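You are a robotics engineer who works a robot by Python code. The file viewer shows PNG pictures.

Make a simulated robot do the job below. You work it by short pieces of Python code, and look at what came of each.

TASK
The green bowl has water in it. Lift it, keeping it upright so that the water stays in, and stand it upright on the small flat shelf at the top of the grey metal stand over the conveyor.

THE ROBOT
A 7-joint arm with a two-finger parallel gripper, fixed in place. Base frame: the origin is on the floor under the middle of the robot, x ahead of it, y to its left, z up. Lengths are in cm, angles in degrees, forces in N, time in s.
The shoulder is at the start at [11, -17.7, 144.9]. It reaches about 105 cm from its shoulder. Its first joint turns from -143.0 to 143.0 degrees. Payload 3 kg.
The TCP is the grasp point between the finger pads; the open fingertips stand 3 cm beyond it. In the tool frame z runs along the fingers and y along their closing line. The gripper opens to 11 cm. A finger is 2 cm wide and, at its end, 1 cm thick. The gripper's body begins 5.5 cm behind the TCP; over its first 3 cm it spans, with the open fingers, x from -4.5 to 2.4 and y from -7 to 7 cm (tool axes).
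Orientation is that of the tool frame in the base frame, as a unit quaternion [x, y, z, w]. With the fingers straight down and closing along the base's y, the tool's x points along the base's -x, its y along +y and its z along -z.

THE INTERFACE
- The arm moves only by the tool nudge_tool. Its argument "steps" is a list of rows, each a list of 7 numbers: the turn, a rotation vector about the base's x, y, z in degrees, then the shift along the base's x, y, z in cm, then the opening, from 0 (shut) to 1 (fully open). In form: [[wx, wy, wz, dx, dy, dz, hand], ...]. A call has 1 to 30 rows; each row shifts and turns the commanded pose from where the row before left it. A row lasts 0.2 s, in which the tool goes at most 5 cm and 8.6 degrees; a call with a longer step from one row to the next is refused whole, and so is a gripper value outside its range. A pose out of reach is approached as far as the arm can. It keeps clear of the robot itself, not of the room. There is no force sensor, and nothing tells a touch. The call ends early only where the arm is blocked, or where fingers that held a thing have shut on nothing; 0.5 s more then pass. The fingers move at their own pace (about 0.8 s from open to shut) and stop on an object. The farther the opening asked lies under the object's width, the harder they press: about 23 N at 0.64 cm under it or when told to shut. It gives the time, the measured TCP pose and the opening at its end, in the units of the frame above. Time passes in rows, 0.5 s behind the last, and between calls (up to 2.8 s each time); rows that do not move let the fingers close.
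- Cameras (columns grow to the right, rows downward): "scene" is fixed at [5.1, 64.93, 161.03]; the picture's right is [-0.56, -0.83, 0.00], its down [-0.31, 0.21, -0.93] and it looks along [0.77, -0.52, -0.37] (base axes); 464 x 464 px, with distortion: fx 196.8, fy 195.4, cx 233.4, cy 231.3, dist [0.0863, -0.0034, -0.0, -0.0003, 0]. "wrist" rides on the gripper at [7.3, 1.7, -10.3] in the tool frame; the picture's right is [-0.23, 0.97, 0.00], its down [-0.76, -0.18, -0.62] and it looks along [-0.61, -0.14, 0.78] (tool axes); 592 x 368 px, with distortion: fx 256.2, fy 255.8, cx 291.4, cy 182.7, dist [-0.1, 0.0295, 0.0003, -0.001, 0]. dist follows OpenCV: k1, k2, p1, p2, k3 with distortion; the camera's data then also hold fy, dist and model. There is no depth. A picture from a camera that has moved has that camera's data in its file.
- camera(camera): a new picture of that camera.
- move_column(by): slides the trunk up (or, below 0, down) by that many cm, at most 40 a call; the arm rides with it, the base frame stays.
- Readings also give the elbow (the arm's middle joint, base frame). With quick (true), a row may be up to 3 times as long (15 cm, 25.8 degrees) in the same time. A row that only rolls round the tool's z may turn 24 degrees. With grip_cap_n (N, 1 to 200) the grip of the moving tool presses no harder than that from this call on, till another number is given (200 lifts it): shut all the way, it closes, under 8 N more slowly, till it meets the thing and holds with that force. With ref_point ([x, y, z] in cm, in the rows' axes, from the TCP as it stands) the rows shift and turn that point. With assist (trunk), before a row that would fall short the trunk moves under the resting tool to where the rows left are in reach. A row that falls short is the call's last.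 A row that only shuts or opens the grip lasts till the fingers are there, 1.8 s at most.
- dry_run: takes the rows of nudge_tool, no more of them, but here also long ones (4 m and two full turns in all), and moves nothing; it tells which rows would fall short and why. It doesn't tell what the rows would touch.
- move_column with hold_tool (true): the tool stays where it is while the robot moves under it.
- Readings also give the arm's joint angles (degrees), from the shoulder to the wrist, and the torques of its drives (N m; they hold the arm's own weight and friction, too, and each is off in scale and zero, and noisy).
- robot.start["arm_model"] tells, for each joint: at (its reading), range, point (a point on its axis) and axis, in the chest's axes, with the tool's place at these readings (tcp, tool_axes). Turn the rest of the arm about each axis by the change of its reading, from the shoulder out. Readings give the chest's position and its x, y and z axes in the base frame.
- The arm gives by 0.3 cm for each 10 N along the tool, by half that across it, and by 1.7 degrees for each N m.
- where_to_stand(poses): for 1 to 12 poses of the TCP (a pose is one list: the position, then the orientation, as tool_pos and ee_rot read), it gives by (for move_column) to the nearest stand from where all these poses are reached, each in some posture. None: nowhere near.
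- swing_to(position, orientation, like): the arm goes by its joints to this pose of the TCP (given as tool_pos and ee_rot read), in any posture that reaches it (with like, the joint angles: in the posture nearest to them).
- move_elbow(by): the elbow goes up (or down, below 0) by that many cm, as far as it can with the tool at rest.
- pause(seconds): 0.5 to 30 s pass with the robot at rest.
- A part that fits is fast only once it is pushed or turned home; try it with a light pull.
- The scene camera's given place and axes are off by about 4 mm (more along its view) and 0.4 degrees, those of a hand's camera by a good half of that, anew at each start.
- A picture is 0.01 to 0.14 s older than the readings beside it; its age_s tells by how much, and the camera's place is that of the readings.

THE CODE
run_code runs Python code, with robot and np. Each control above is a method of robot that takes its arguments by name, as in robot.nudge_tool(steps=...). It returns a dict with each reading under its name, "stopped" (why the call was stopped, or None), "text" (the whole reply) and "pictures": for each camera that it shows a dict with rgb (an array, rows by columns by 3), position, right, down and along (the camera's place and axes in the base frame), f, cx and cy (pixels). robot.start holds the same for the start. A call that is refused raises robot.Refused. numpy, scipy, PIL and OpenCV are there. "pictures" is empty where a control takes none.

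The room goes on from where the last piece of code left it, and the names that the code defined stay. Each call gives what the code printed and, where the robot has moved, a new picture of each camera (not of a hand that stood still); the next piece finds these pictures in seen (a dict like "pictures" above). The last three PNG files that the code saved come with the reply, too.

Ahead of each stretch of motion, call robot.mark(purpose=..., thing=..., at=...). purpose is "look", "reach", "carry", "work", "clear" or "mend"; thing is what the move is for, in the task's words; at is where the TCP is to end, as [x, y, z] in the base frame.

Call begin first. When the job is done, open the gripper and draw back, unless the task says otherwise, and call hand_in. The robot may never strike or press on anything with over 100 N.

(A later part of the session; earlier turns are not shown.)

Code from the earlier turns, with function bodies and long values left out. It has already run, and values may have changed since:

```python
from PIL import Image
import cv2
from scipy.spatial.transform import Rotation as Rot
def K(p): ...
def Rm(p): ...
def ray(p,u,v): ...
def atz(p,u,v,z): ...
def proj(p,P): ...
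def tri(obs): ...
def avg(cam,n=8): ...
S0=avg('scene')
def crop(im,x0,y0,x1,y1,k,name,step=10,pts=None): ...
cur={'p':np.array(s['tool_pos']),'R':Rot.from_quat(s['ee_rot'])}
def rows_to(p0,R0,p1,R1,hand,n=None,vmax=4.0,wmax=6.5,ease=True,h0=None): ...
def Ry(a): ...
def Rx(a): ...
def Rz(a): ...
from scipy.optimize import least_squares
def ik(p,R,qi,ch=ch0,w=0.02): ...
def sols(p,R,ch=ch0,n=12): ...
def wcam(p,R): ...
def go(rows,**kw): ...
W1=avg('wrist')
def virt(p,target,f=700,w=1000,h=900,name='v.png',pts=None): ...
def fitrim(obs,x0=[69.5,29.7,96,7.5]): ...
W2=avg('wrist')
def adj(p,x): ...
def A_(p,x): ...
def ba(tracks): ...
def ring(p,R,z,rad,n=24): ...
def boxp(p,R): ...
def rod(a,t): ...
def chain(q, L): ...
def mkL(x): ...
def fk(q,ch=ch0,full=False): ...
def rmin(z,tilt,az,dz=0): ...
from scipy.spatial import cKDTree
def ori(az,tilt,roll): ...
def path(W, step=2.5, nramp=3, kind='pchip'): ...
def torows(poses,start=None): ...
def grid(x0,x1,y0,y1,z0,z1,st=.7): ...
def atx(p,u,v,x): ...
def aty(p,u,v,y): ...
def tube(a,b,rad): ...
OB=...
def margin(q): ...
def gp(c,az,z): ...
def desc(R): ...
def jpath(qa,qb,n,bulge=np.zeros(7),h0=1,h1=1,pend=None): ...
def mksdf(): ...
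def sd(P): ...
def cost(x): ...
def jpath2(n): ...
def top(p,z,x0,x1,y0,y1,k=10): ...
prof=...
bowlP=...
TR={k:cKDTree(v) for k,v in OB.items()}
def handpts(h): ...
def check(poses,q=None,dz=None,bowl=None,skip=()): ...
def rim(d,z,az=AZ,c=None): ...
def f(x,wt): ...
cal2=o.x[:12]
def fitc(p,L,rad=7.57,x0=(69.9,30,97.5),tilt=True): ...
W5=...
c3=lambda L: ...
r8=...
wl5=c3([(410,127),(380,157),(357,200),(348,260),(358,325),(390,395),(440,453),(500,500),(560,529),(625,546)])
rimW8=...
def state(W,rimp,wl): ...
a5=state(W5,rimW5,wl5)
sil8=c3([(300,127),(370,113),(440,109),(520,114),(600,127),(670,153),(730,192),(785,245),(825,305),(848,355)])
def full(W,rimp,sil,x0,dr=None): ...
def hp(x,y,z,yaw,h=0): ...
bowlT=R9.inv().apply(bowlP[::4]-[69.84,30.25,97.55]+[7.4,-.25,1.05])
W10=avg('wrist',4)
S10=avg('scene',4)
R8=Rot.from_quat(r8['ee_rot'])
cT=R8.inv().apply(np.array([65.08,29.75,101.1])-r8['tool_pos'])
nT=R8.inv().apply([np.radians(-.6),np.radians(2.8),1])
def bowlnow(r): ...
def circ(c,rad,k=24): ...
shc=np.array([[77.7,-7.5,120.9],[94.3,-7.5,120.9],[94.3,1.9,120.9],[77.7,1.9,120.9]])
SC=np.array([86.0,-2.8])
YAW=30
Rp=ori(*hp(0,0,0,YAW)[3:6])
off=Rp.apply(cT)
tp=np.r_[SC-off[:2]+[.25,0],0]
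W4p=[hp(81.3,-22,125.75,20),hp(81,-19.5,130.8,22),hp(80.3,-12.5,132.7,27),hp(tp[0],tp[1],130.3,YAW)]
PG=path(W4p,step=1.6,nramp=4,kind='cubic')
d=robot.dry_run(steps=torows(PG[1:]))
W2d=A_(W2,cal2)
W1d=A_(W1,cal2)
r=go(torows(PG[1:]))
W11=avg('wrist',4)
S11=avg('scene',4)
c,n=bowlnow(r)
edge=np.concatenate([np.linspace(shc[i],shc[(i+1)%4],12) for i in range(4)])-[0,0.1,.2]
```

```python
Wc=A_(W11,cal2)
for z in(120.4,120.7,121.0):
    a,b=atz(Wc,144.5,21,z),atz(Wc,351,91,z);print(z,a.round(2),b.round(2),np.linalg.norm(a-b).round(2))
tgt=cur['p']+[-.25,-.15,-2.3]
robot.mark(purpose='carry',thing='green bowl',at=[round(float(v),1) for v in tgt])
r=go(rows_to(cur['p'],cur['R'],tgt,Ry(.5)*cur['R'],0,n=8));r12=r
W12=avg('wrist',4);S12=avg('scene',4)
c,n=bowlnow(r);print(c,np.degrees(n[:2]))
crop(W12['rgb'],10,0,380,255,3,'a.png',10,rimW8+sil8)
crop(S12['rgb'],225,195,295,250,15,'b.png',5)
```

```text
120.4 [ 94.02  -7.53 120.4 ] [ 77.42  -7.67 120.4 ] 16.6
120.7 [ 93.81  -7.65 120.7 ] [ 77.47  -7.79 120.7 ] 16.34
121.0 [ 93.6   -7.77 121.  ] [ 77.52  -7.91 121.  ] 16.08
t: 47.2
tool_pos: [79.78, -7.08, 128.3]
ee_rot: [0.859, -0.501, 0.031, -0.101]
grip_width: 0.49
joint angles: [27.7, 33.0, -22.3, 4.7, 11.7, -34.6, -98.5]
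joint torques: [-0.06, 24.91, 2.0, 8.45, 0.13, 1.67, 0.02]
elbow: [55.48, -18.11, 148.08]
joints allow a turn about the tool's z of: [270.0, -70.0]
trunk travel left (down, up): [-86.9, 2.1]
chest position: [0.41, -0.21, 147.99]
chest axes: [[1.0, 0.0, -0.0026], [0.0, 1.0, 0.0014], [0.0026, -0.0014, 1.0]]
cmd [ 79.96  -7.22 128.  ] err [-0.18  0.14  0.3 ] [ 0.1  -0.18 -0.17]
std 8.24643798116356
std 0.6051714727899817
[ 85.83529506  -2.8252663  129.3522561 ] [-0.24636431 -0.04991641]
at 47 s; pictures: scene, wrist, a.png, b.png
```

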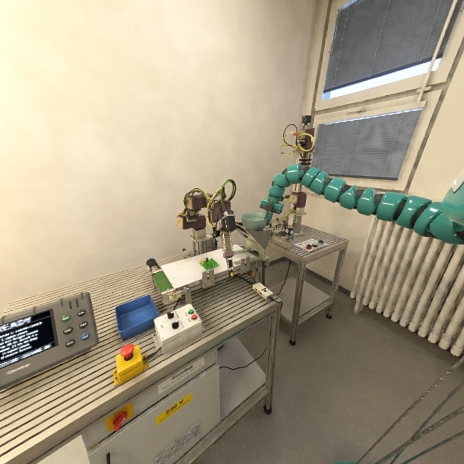

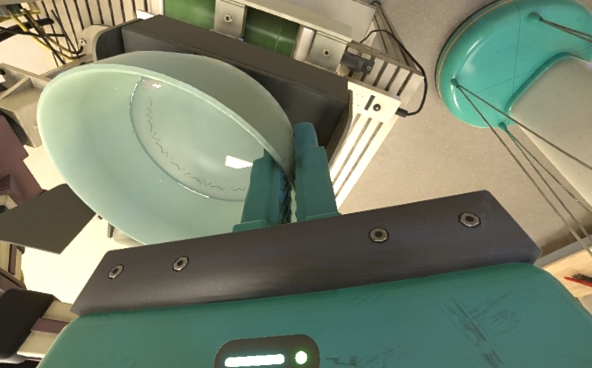

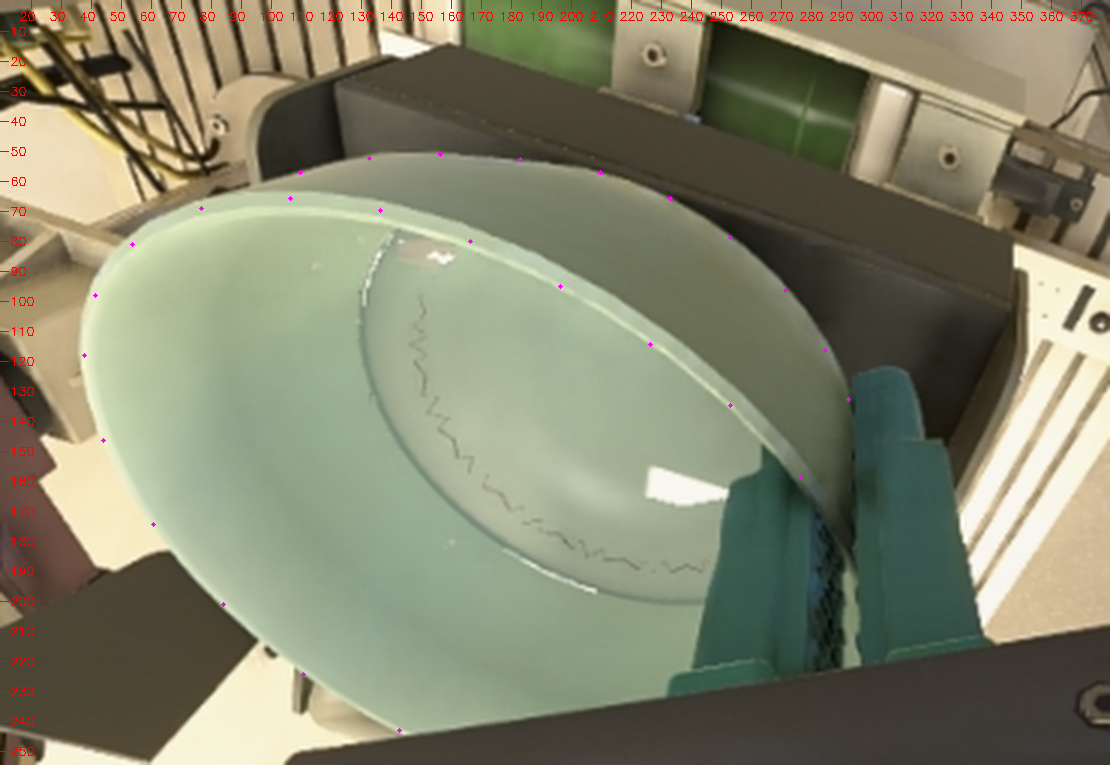

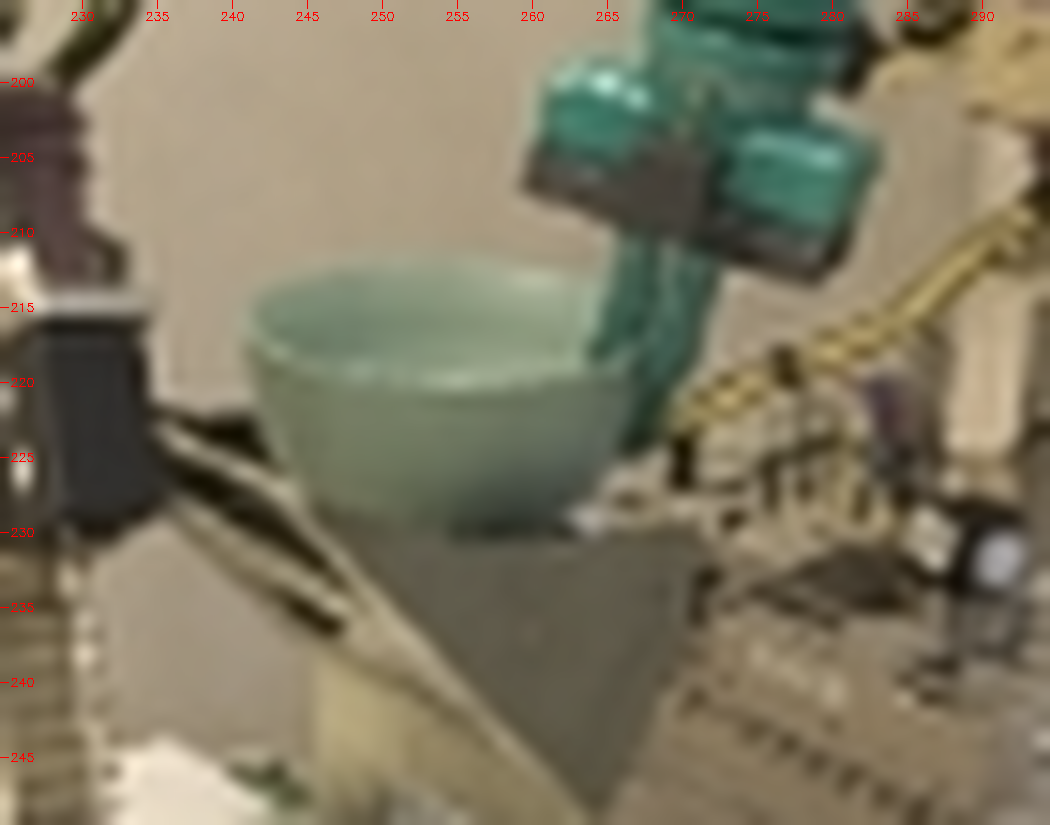

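```python
tgt=cur['p']+[0,0,-.5]
robot.mark(purpose='carry',thing='green bowl',at=[round(float(v),1) for v in tgt])
r=go(rows_to(cur['p'],cur['R'],tgt,cur['R'],0,n=3));r13=r
W13=avg('wrist',4)
c,n=bowlnow(r);print(c,np.degrees(n[:2]))
crop(W13['rgb'],10,0,380,255,3,'a.png',10,rimW8+sil8)
```

```text
t: 47.9
tool_pos: [79.6, -7.29, 128.24]
ee_rot: [0.859, -0.5, 0.033, -0.105]
grip_width: 0.48
joint angles: [28.5, 32.7, -22.8, 5.0, 11.3, -34.5, -98.4]
joint torques: [-0.25, 8.32, 0.43, -7.53, 0.07, -1.39, 0.0]
elbow: [55.38, -17.92, 147.64]
joints allow a turn about the tool's z of: [270.0, -70.0]
trunk travel left (down, up): [-86.9, 2.1]
chest position: [0.33, -0.22, 148.07]
chest axes: [[1.0, -0.0001, -0.0017], [0.0001, 1.0, 0.0014], [0.0017, -0.0014, 1.0]]
cmd [ 79.96  -7.22 127.5 ] err [-0.36 -0.07  0.74] [ 0.38 -0.61 -0.08]
std 2.796479726067712
[ 85.64034545  -3.03103706 129.35895555] [-0.68467556 -0.3263349 ]
at 48 s; pictures: scene, wrist, a.png
```

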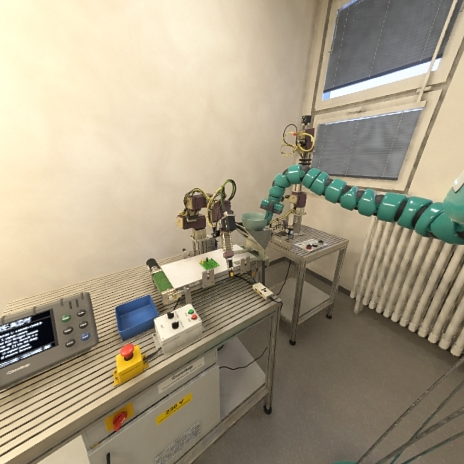

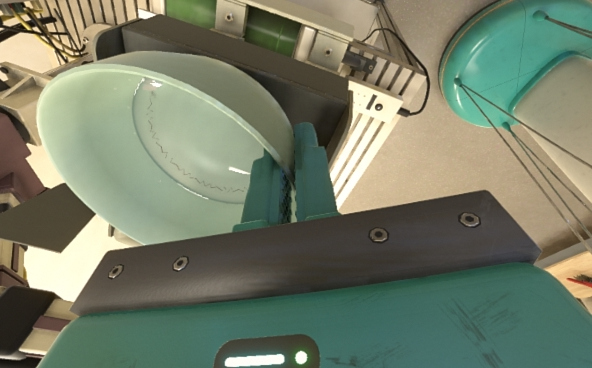

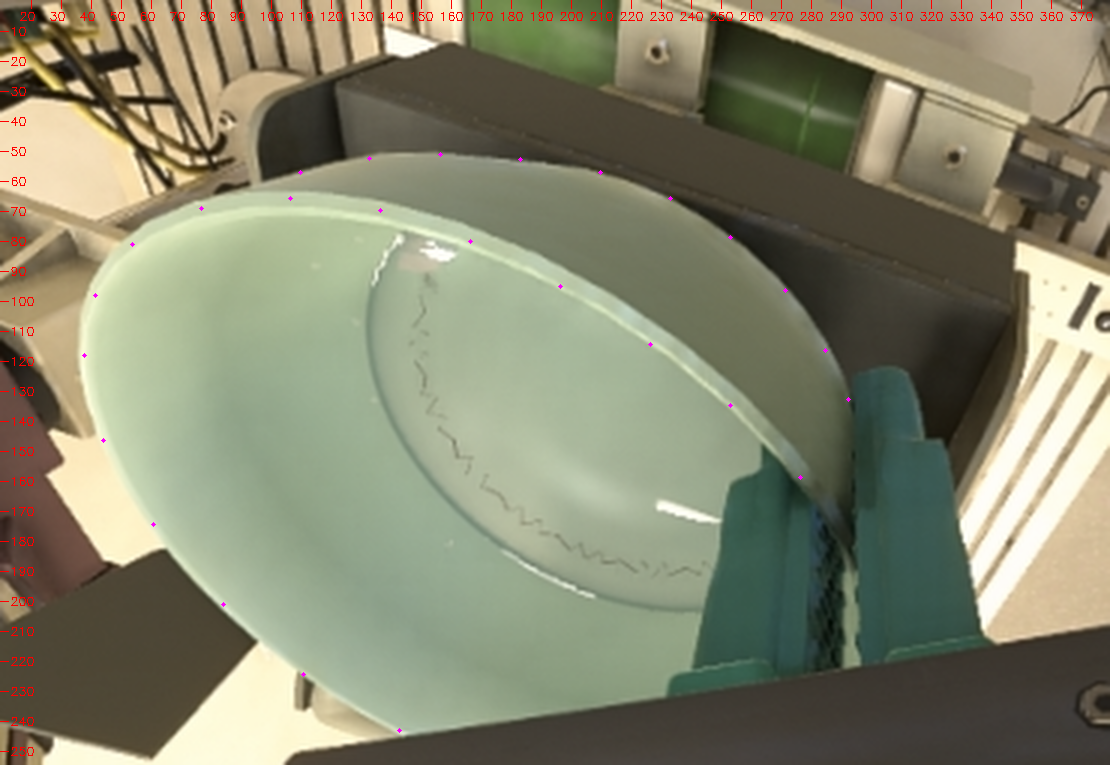

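```python
robot.mark(purpose='clear',thing='green bowl',at=[77,-20,139])
r=go([[0,0,0,-.1,-.08,.35,0],[0,0,0,0,0,0,.26]])
W14=avg('wrist',4)
crop(W14['rgb'],10,0,380,255,3,'a.png',10,rimW8+sil8)
zt=cur['R'].apply([0,0,1]);o3=list(map(float,desc(cur['R'])));p=cur['p']
Wr=[list(p)+o3+[.26],list(p-3*zt)+o3+[.26],list(p-6.8*zt)+o3+[.26],[77.8,-12,138,o3[0]-3,o3[1]+3,o3[2],.6],[77.5,-22,139,o3[0]-10,o3[1]+6,o3[2],1]]
PH=path(Wr,step=1.8,nramp=3)
OB['bowl']=bowlP+(c-[69.84,30.25,97.55]);TR['bowl']=cKDTree(OB['bowl']);check(PH)
print(robot.dry_run(steps=torows(PH[1:]))['text'])
```

```text
t: 48.8
tool_pos: [79.7, -7.3, 128.04]
ee_rot: [0.86, -0.5, 0.033, -0.098]
grip_width: 2.91
joint angles: [27.9, 33.0, -22.5, 4.6, 11.4, -34.5, -98.5]
joint torques: [0.66, 19.56, 2.01, 4.98, 0.03, 0.2, 0.05]
elbow: [55.34, -17.75, 147.86]
joints allow a turn about the tool's z of: [270.0, -70.0]
trunk travel left (down, up): [-86.9, 2.1]
chest position: [0.38, -0.12, 148.14]
chest axes: [[1.0, 0.0, -0.0025], [0.0, 1.0, 0.0014], [0.0025, -0.0014, 1.0]]
cmd [ 79.86  -7.3  127.85] err [-0.16  0.    0.19] [-0.32 -0.21 -0.05]
std 6.278298493780217
[79.9, -7.3, 127.8] [  26   32  -21    5   11  -35 -100] e0.0 {'stand': 0.6, 'bowl': 1.0}
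[79.8, -7.4, 128.3] [  26   33  -21    5   11  -35 -100] e0.0 {'stand': 1.0, 'bowl': 1.0}
[79.7, -7.5, 129.1] [  27   33  -21    5   11  -35 -100] e0.0 {'stand': 1.8, 'bowl': 1.0}
[79.5, -7.7, 130.3] [ 27  33 -21   5  12 -36 -99] e0.0 {'stand': 3.0, 'bowl': 1.0}
[79.2, -7.9, 132.1] [ 27  34 -21   5  14 -36 -99] e0.0 {'stand': 4.7, 'bowl': 1.1}
[79.0, -8.1, 133.8] [ 26  34 -20   6  15 -37 -99] e0.0 {'bowl': 1.9}
[78.7, -8.6, 135.2] [ 27  35 -20   6  16 -38 -99] e0.0 {'bowl': 3.2}
[78.3, -9.7, 136.6] [ 30  35 -21   6  18 -38 -98] e0.0 {'bowl': 4.7}
[77.9, -11.2, 137.7] [ 34  35 -22   7  19 -38 -96] e0.0 {}
[77.8, -12.6, 138.1] [ 36  35 -23   7  20 -38 -96] e0.0 {}
[77.7, -14.1, 138.4] [ 39  35 -23   8  20 -38 -95] e0.0 {}
[77.6, -15.7, 138.6] [ 41  35 -24   8  21 -38 -95] e0.0 {}
[77.6, -17.3, 138.8] [ 43  35 -24   8  21 -38 -95] e0.0 {}
[77.5, -19.1, 138.9] [ 45  35 -24   8  21 -38 -96] e0.0 {}
[77.5, -20.5, 139.0] [ 46  35 -24   8  21 -38 -96] e0.0 {}
[77.5, -21.5, 139.0] [ 47  35 -24   8  21 -38 -96] e0.0 {}
[77.5, -22.0, 139.0] [ 47  35 -24   8  21 -38 -96] e0.0 {}
every row is in reach
at 49 s; pictures: scene, wrist, a.png
```

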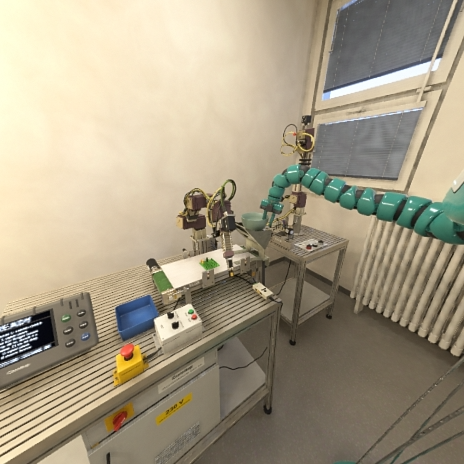

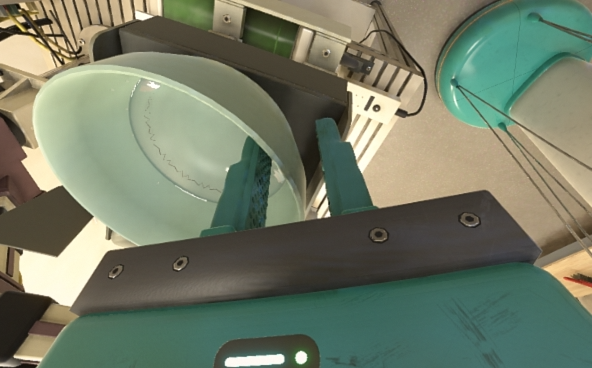

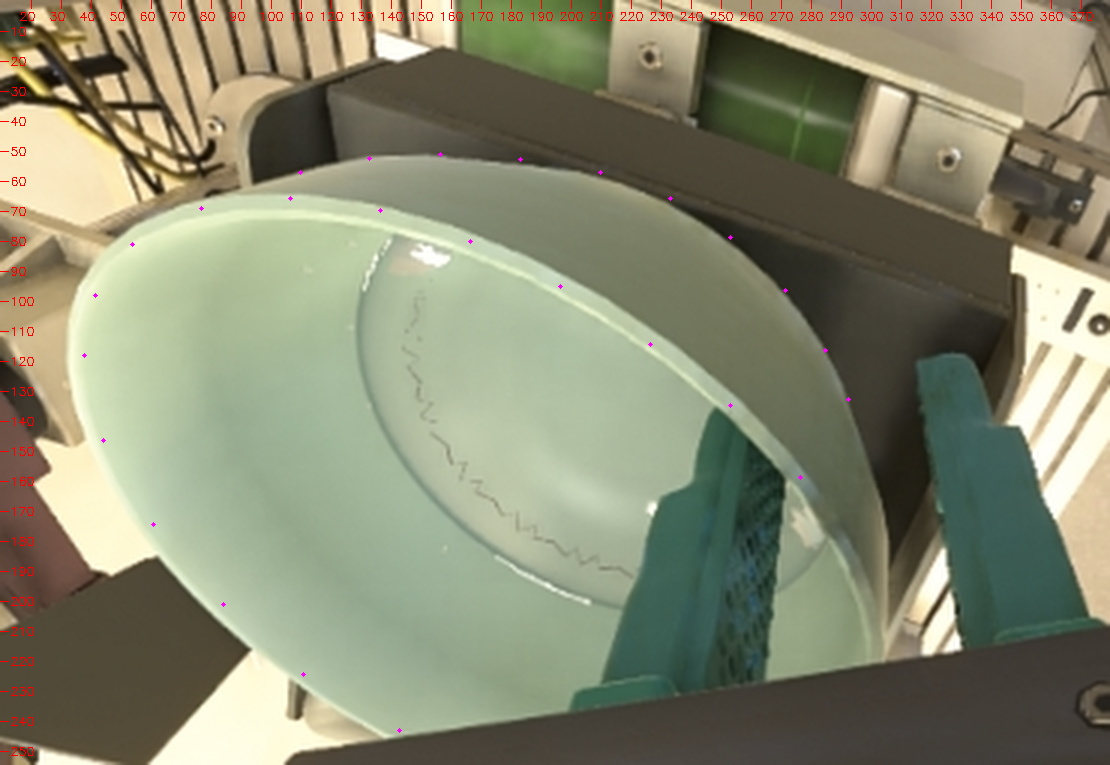

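```python
robot.mark(purpose='clear',thing='green bowl',at=[77.5,-22,139])
r=go(torows(PH[1:]))
W15=avg('wrist',4);S15=avg('scene',4)
V15=virt(W15,[86,-3,124],f=1000,name='a.png')
crop(S15['rgb'],130,160,330,350,5,'b.png',10)
df=np.abs(S15['rgb'].astype(int)-S0['rgb']).max(2)
Image.fromarray(cv2.resize(np.clip(df*4,0,255).astype(np.uint8),None,fx=2,fy=2)).save('c.png')
```

```text
t: 52.5
tool_pos: [77.23, -22.07, 139.28]
ee_rot: [0.806, -0.571, 0.058, -0.142]
grip_width: 10.94
joint angles: [48.3, 35.3, -24.8, 7.9, 23.0, -38.1, -94.7]
joint torques: [-0.67, 17.07, 3.5, 5.28, 0.18, 0.12, -0.01]
elbow: [51.02, -30.13, 153.22]
joints allow a turn about the tool's z of: [260.0, -70.0]
trunk travel left (down, up): [-86.9, 2.1]
chest position: [0.35, -0.29, 147.59]
chest axes: [[1.0, -0.0001, -0.0022], [0.0001, 1.0, 0.002], [0.0022, -0.002, 1.0]]
cmd [ 77.5 -22.  139. ] err [-0.27 -0.07  0.28] [-0.21  0.16 -0.34]
std 5.839700561097099
std 0.6052501285622692
at 52 s; pictures: scene, wrist, a.png, b.png, c.png
```

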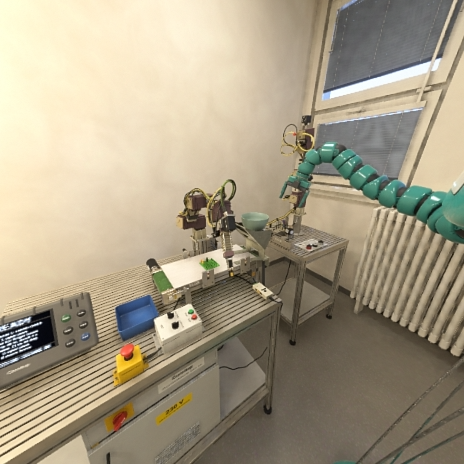

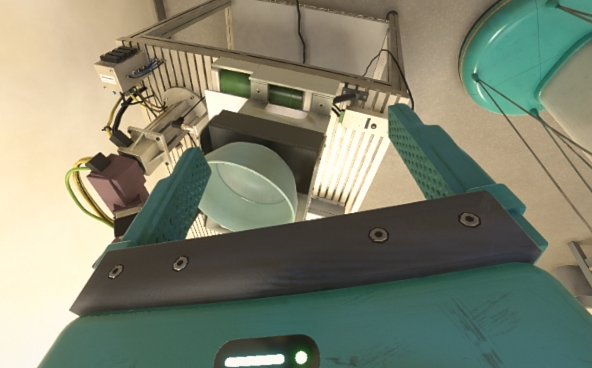

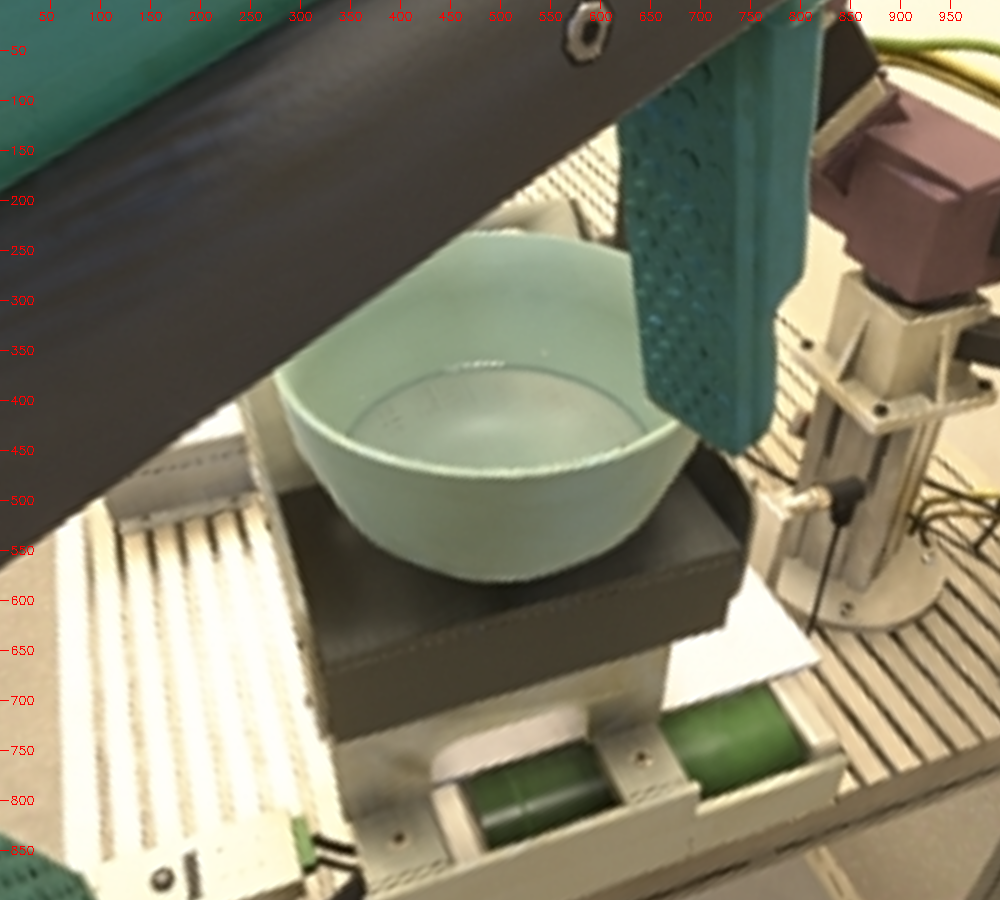

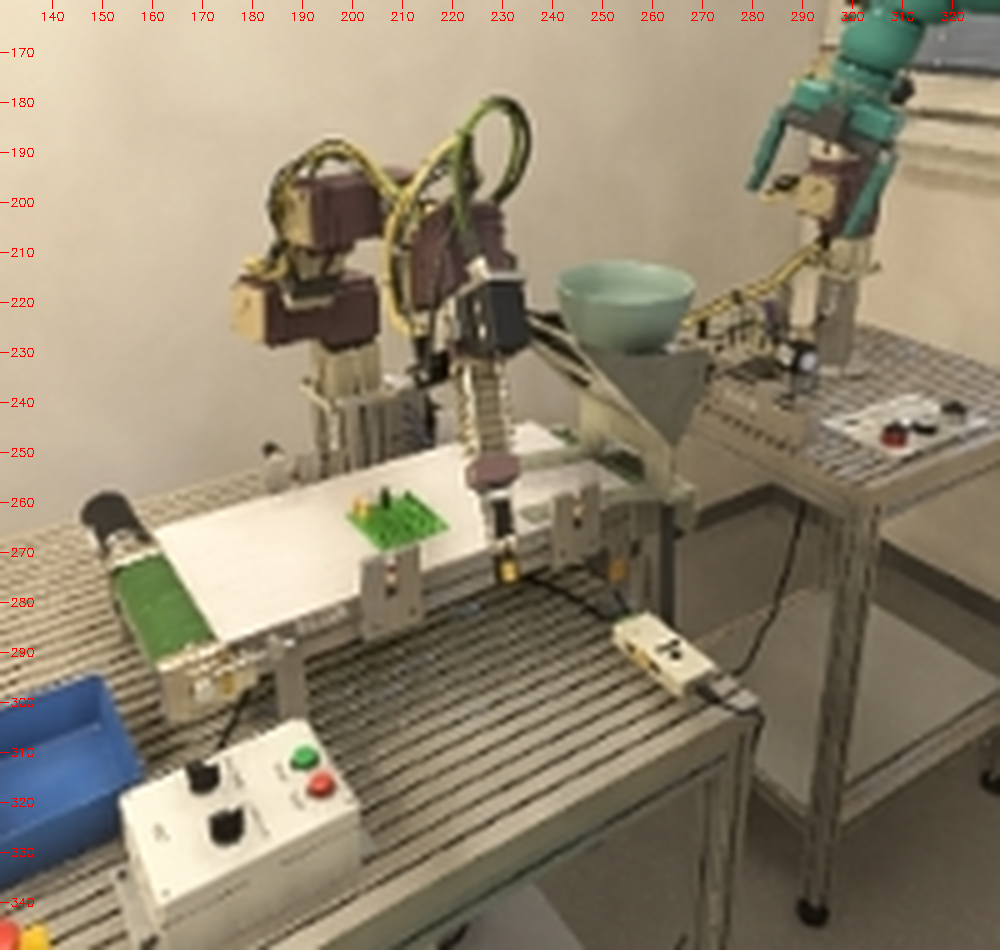

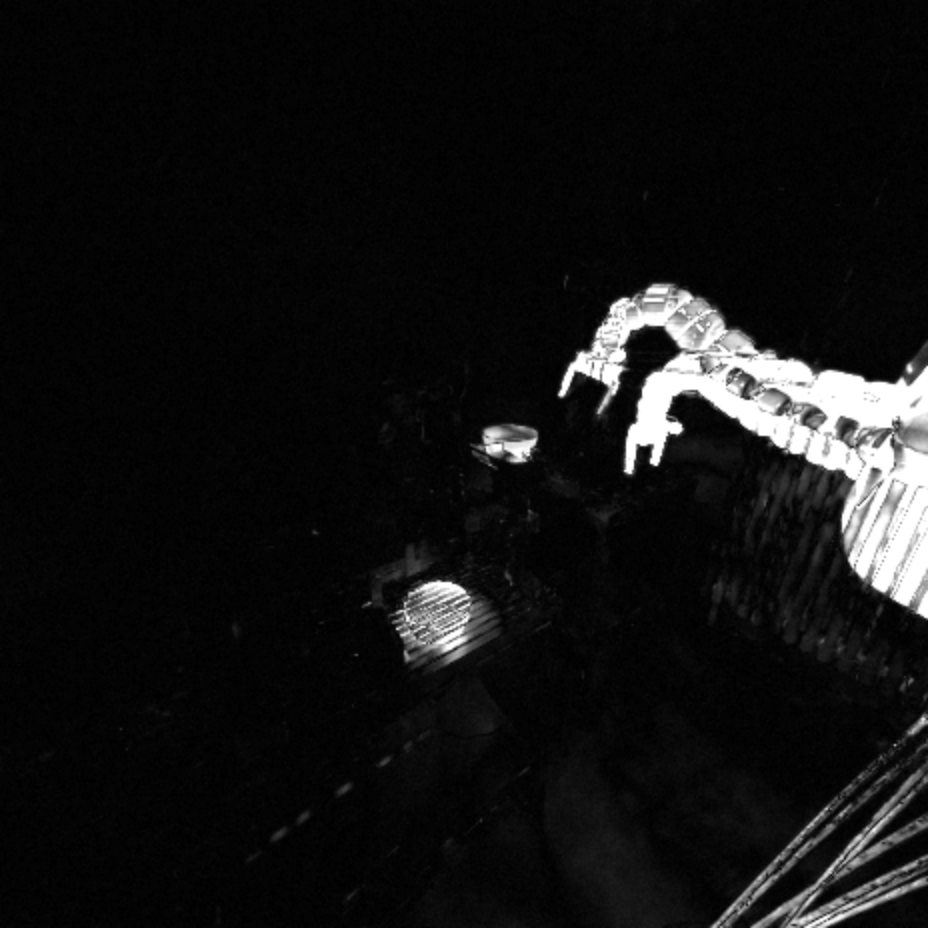

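```python
V15=virt(A_(W15,cal2),[86,-3,124],f=1000,name='v.png')
Vn=virt(W15,[86,-3,124],f=1000,name='v.png')
tow=lambda L:[tuple(proj(W15,Vn['position']+30*ray(Vn,u,v))[0]) for u,v in L]
rim15=tow([(283,390),(310,425),(360,452),(430,468),(500,472),(570,464),(630,445),(670,422),(620,250),(560,237),(500,232),(462,232)])
wl15=tow([(350,430),(372,398),(420,375),(480,365),(540,370),(590,385),(625,408),(643,428)])
a,e=fitc(A_(W15,cal2),rim15,x0=(86,-3,129));print(a,e)
b,e=fitc(A_(W15,cal2),wl15,5.97,(86,-3,124),False);print(b,e)
for W,aa_,wl_ in((W15,a,wl15),(W5,a5,wl5)):
    c_=A_(W,cal2);pr=lambda d:np.interp(d,97.55-prof[:,0],prof[:,1])-.38
    x=least_squares(lambda x:[np.linalg.norm(atz(c_,u,v,aa_[2]-x[0])[:2]-aa_[:2])-pr(x[0]) for u,v in wl_],[5.]);print('freeboard',x.x)
crop(S15['rgb'],190,275,250,335,15,'a.png',5)
```

```text
[ 8.5620e+01 -3.0100e+00  1.2943e+02 -5.4000e-01 -9.0000e-02] 0.055
[ 85.63  -2.82 123.96   0.     0.  ] 0.098
freeboard [5.29686603]
freeboard [5.28162132]
at 52 s; pictures: v.png, a.png
```

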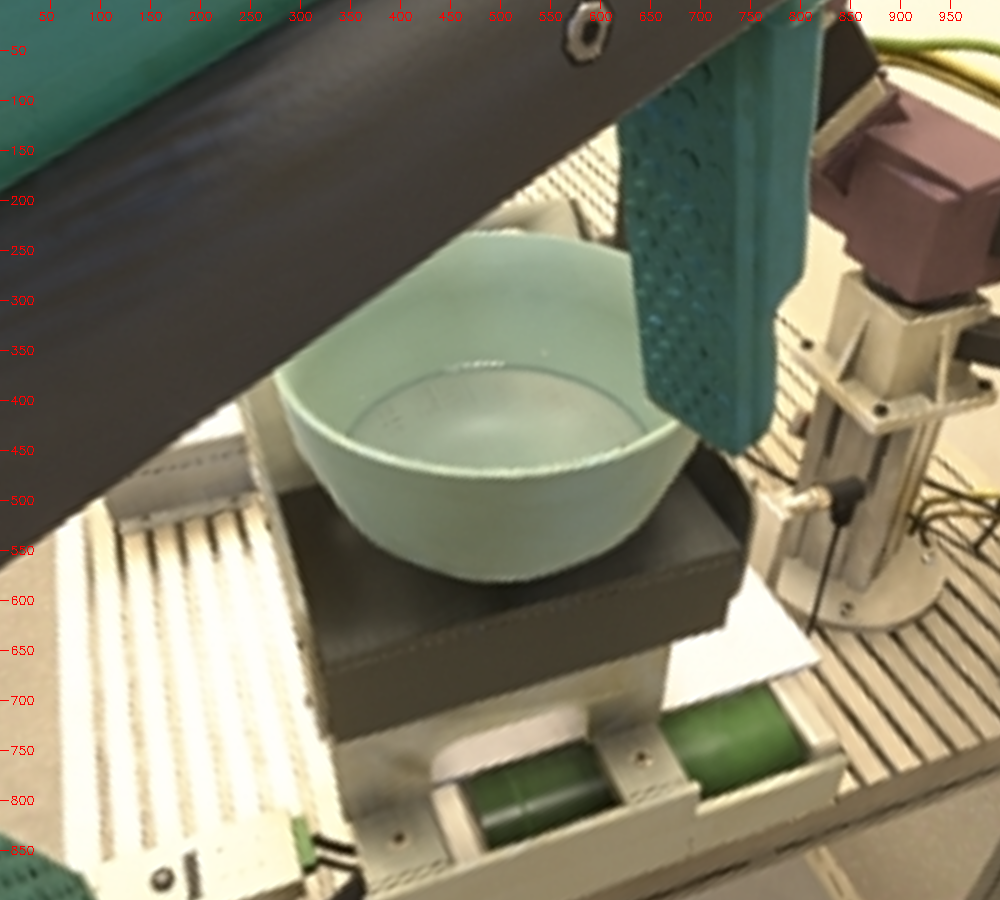

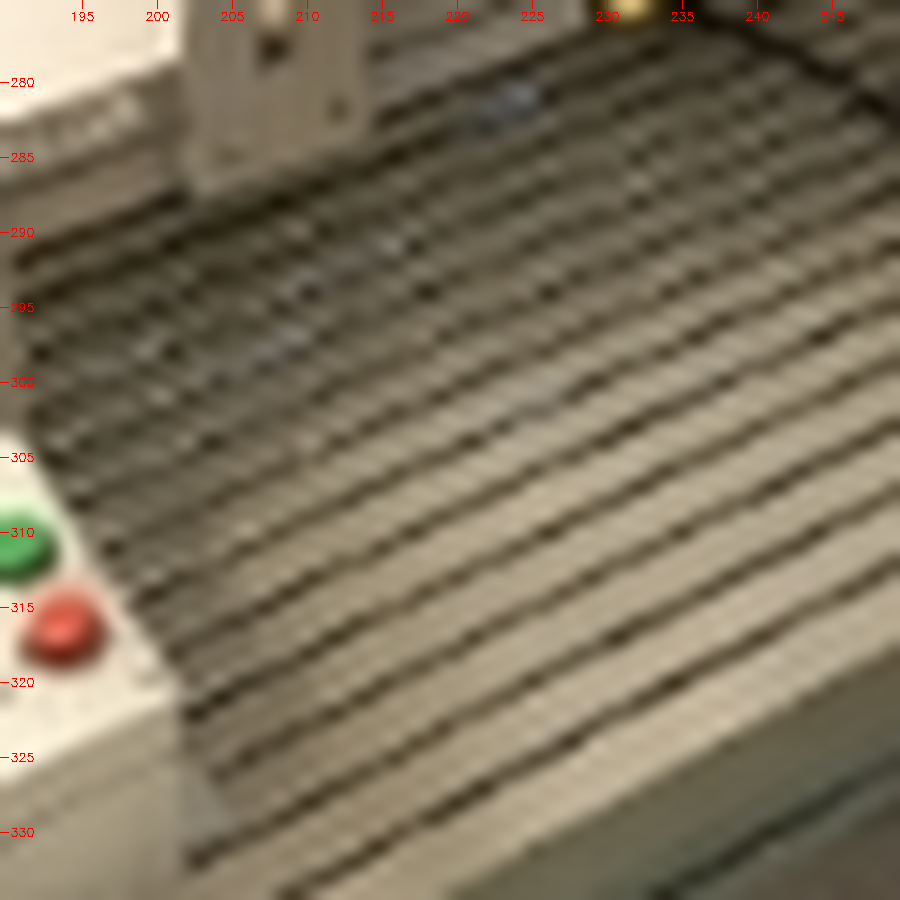

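Request:
hand_in()

```text
Handed in.
```

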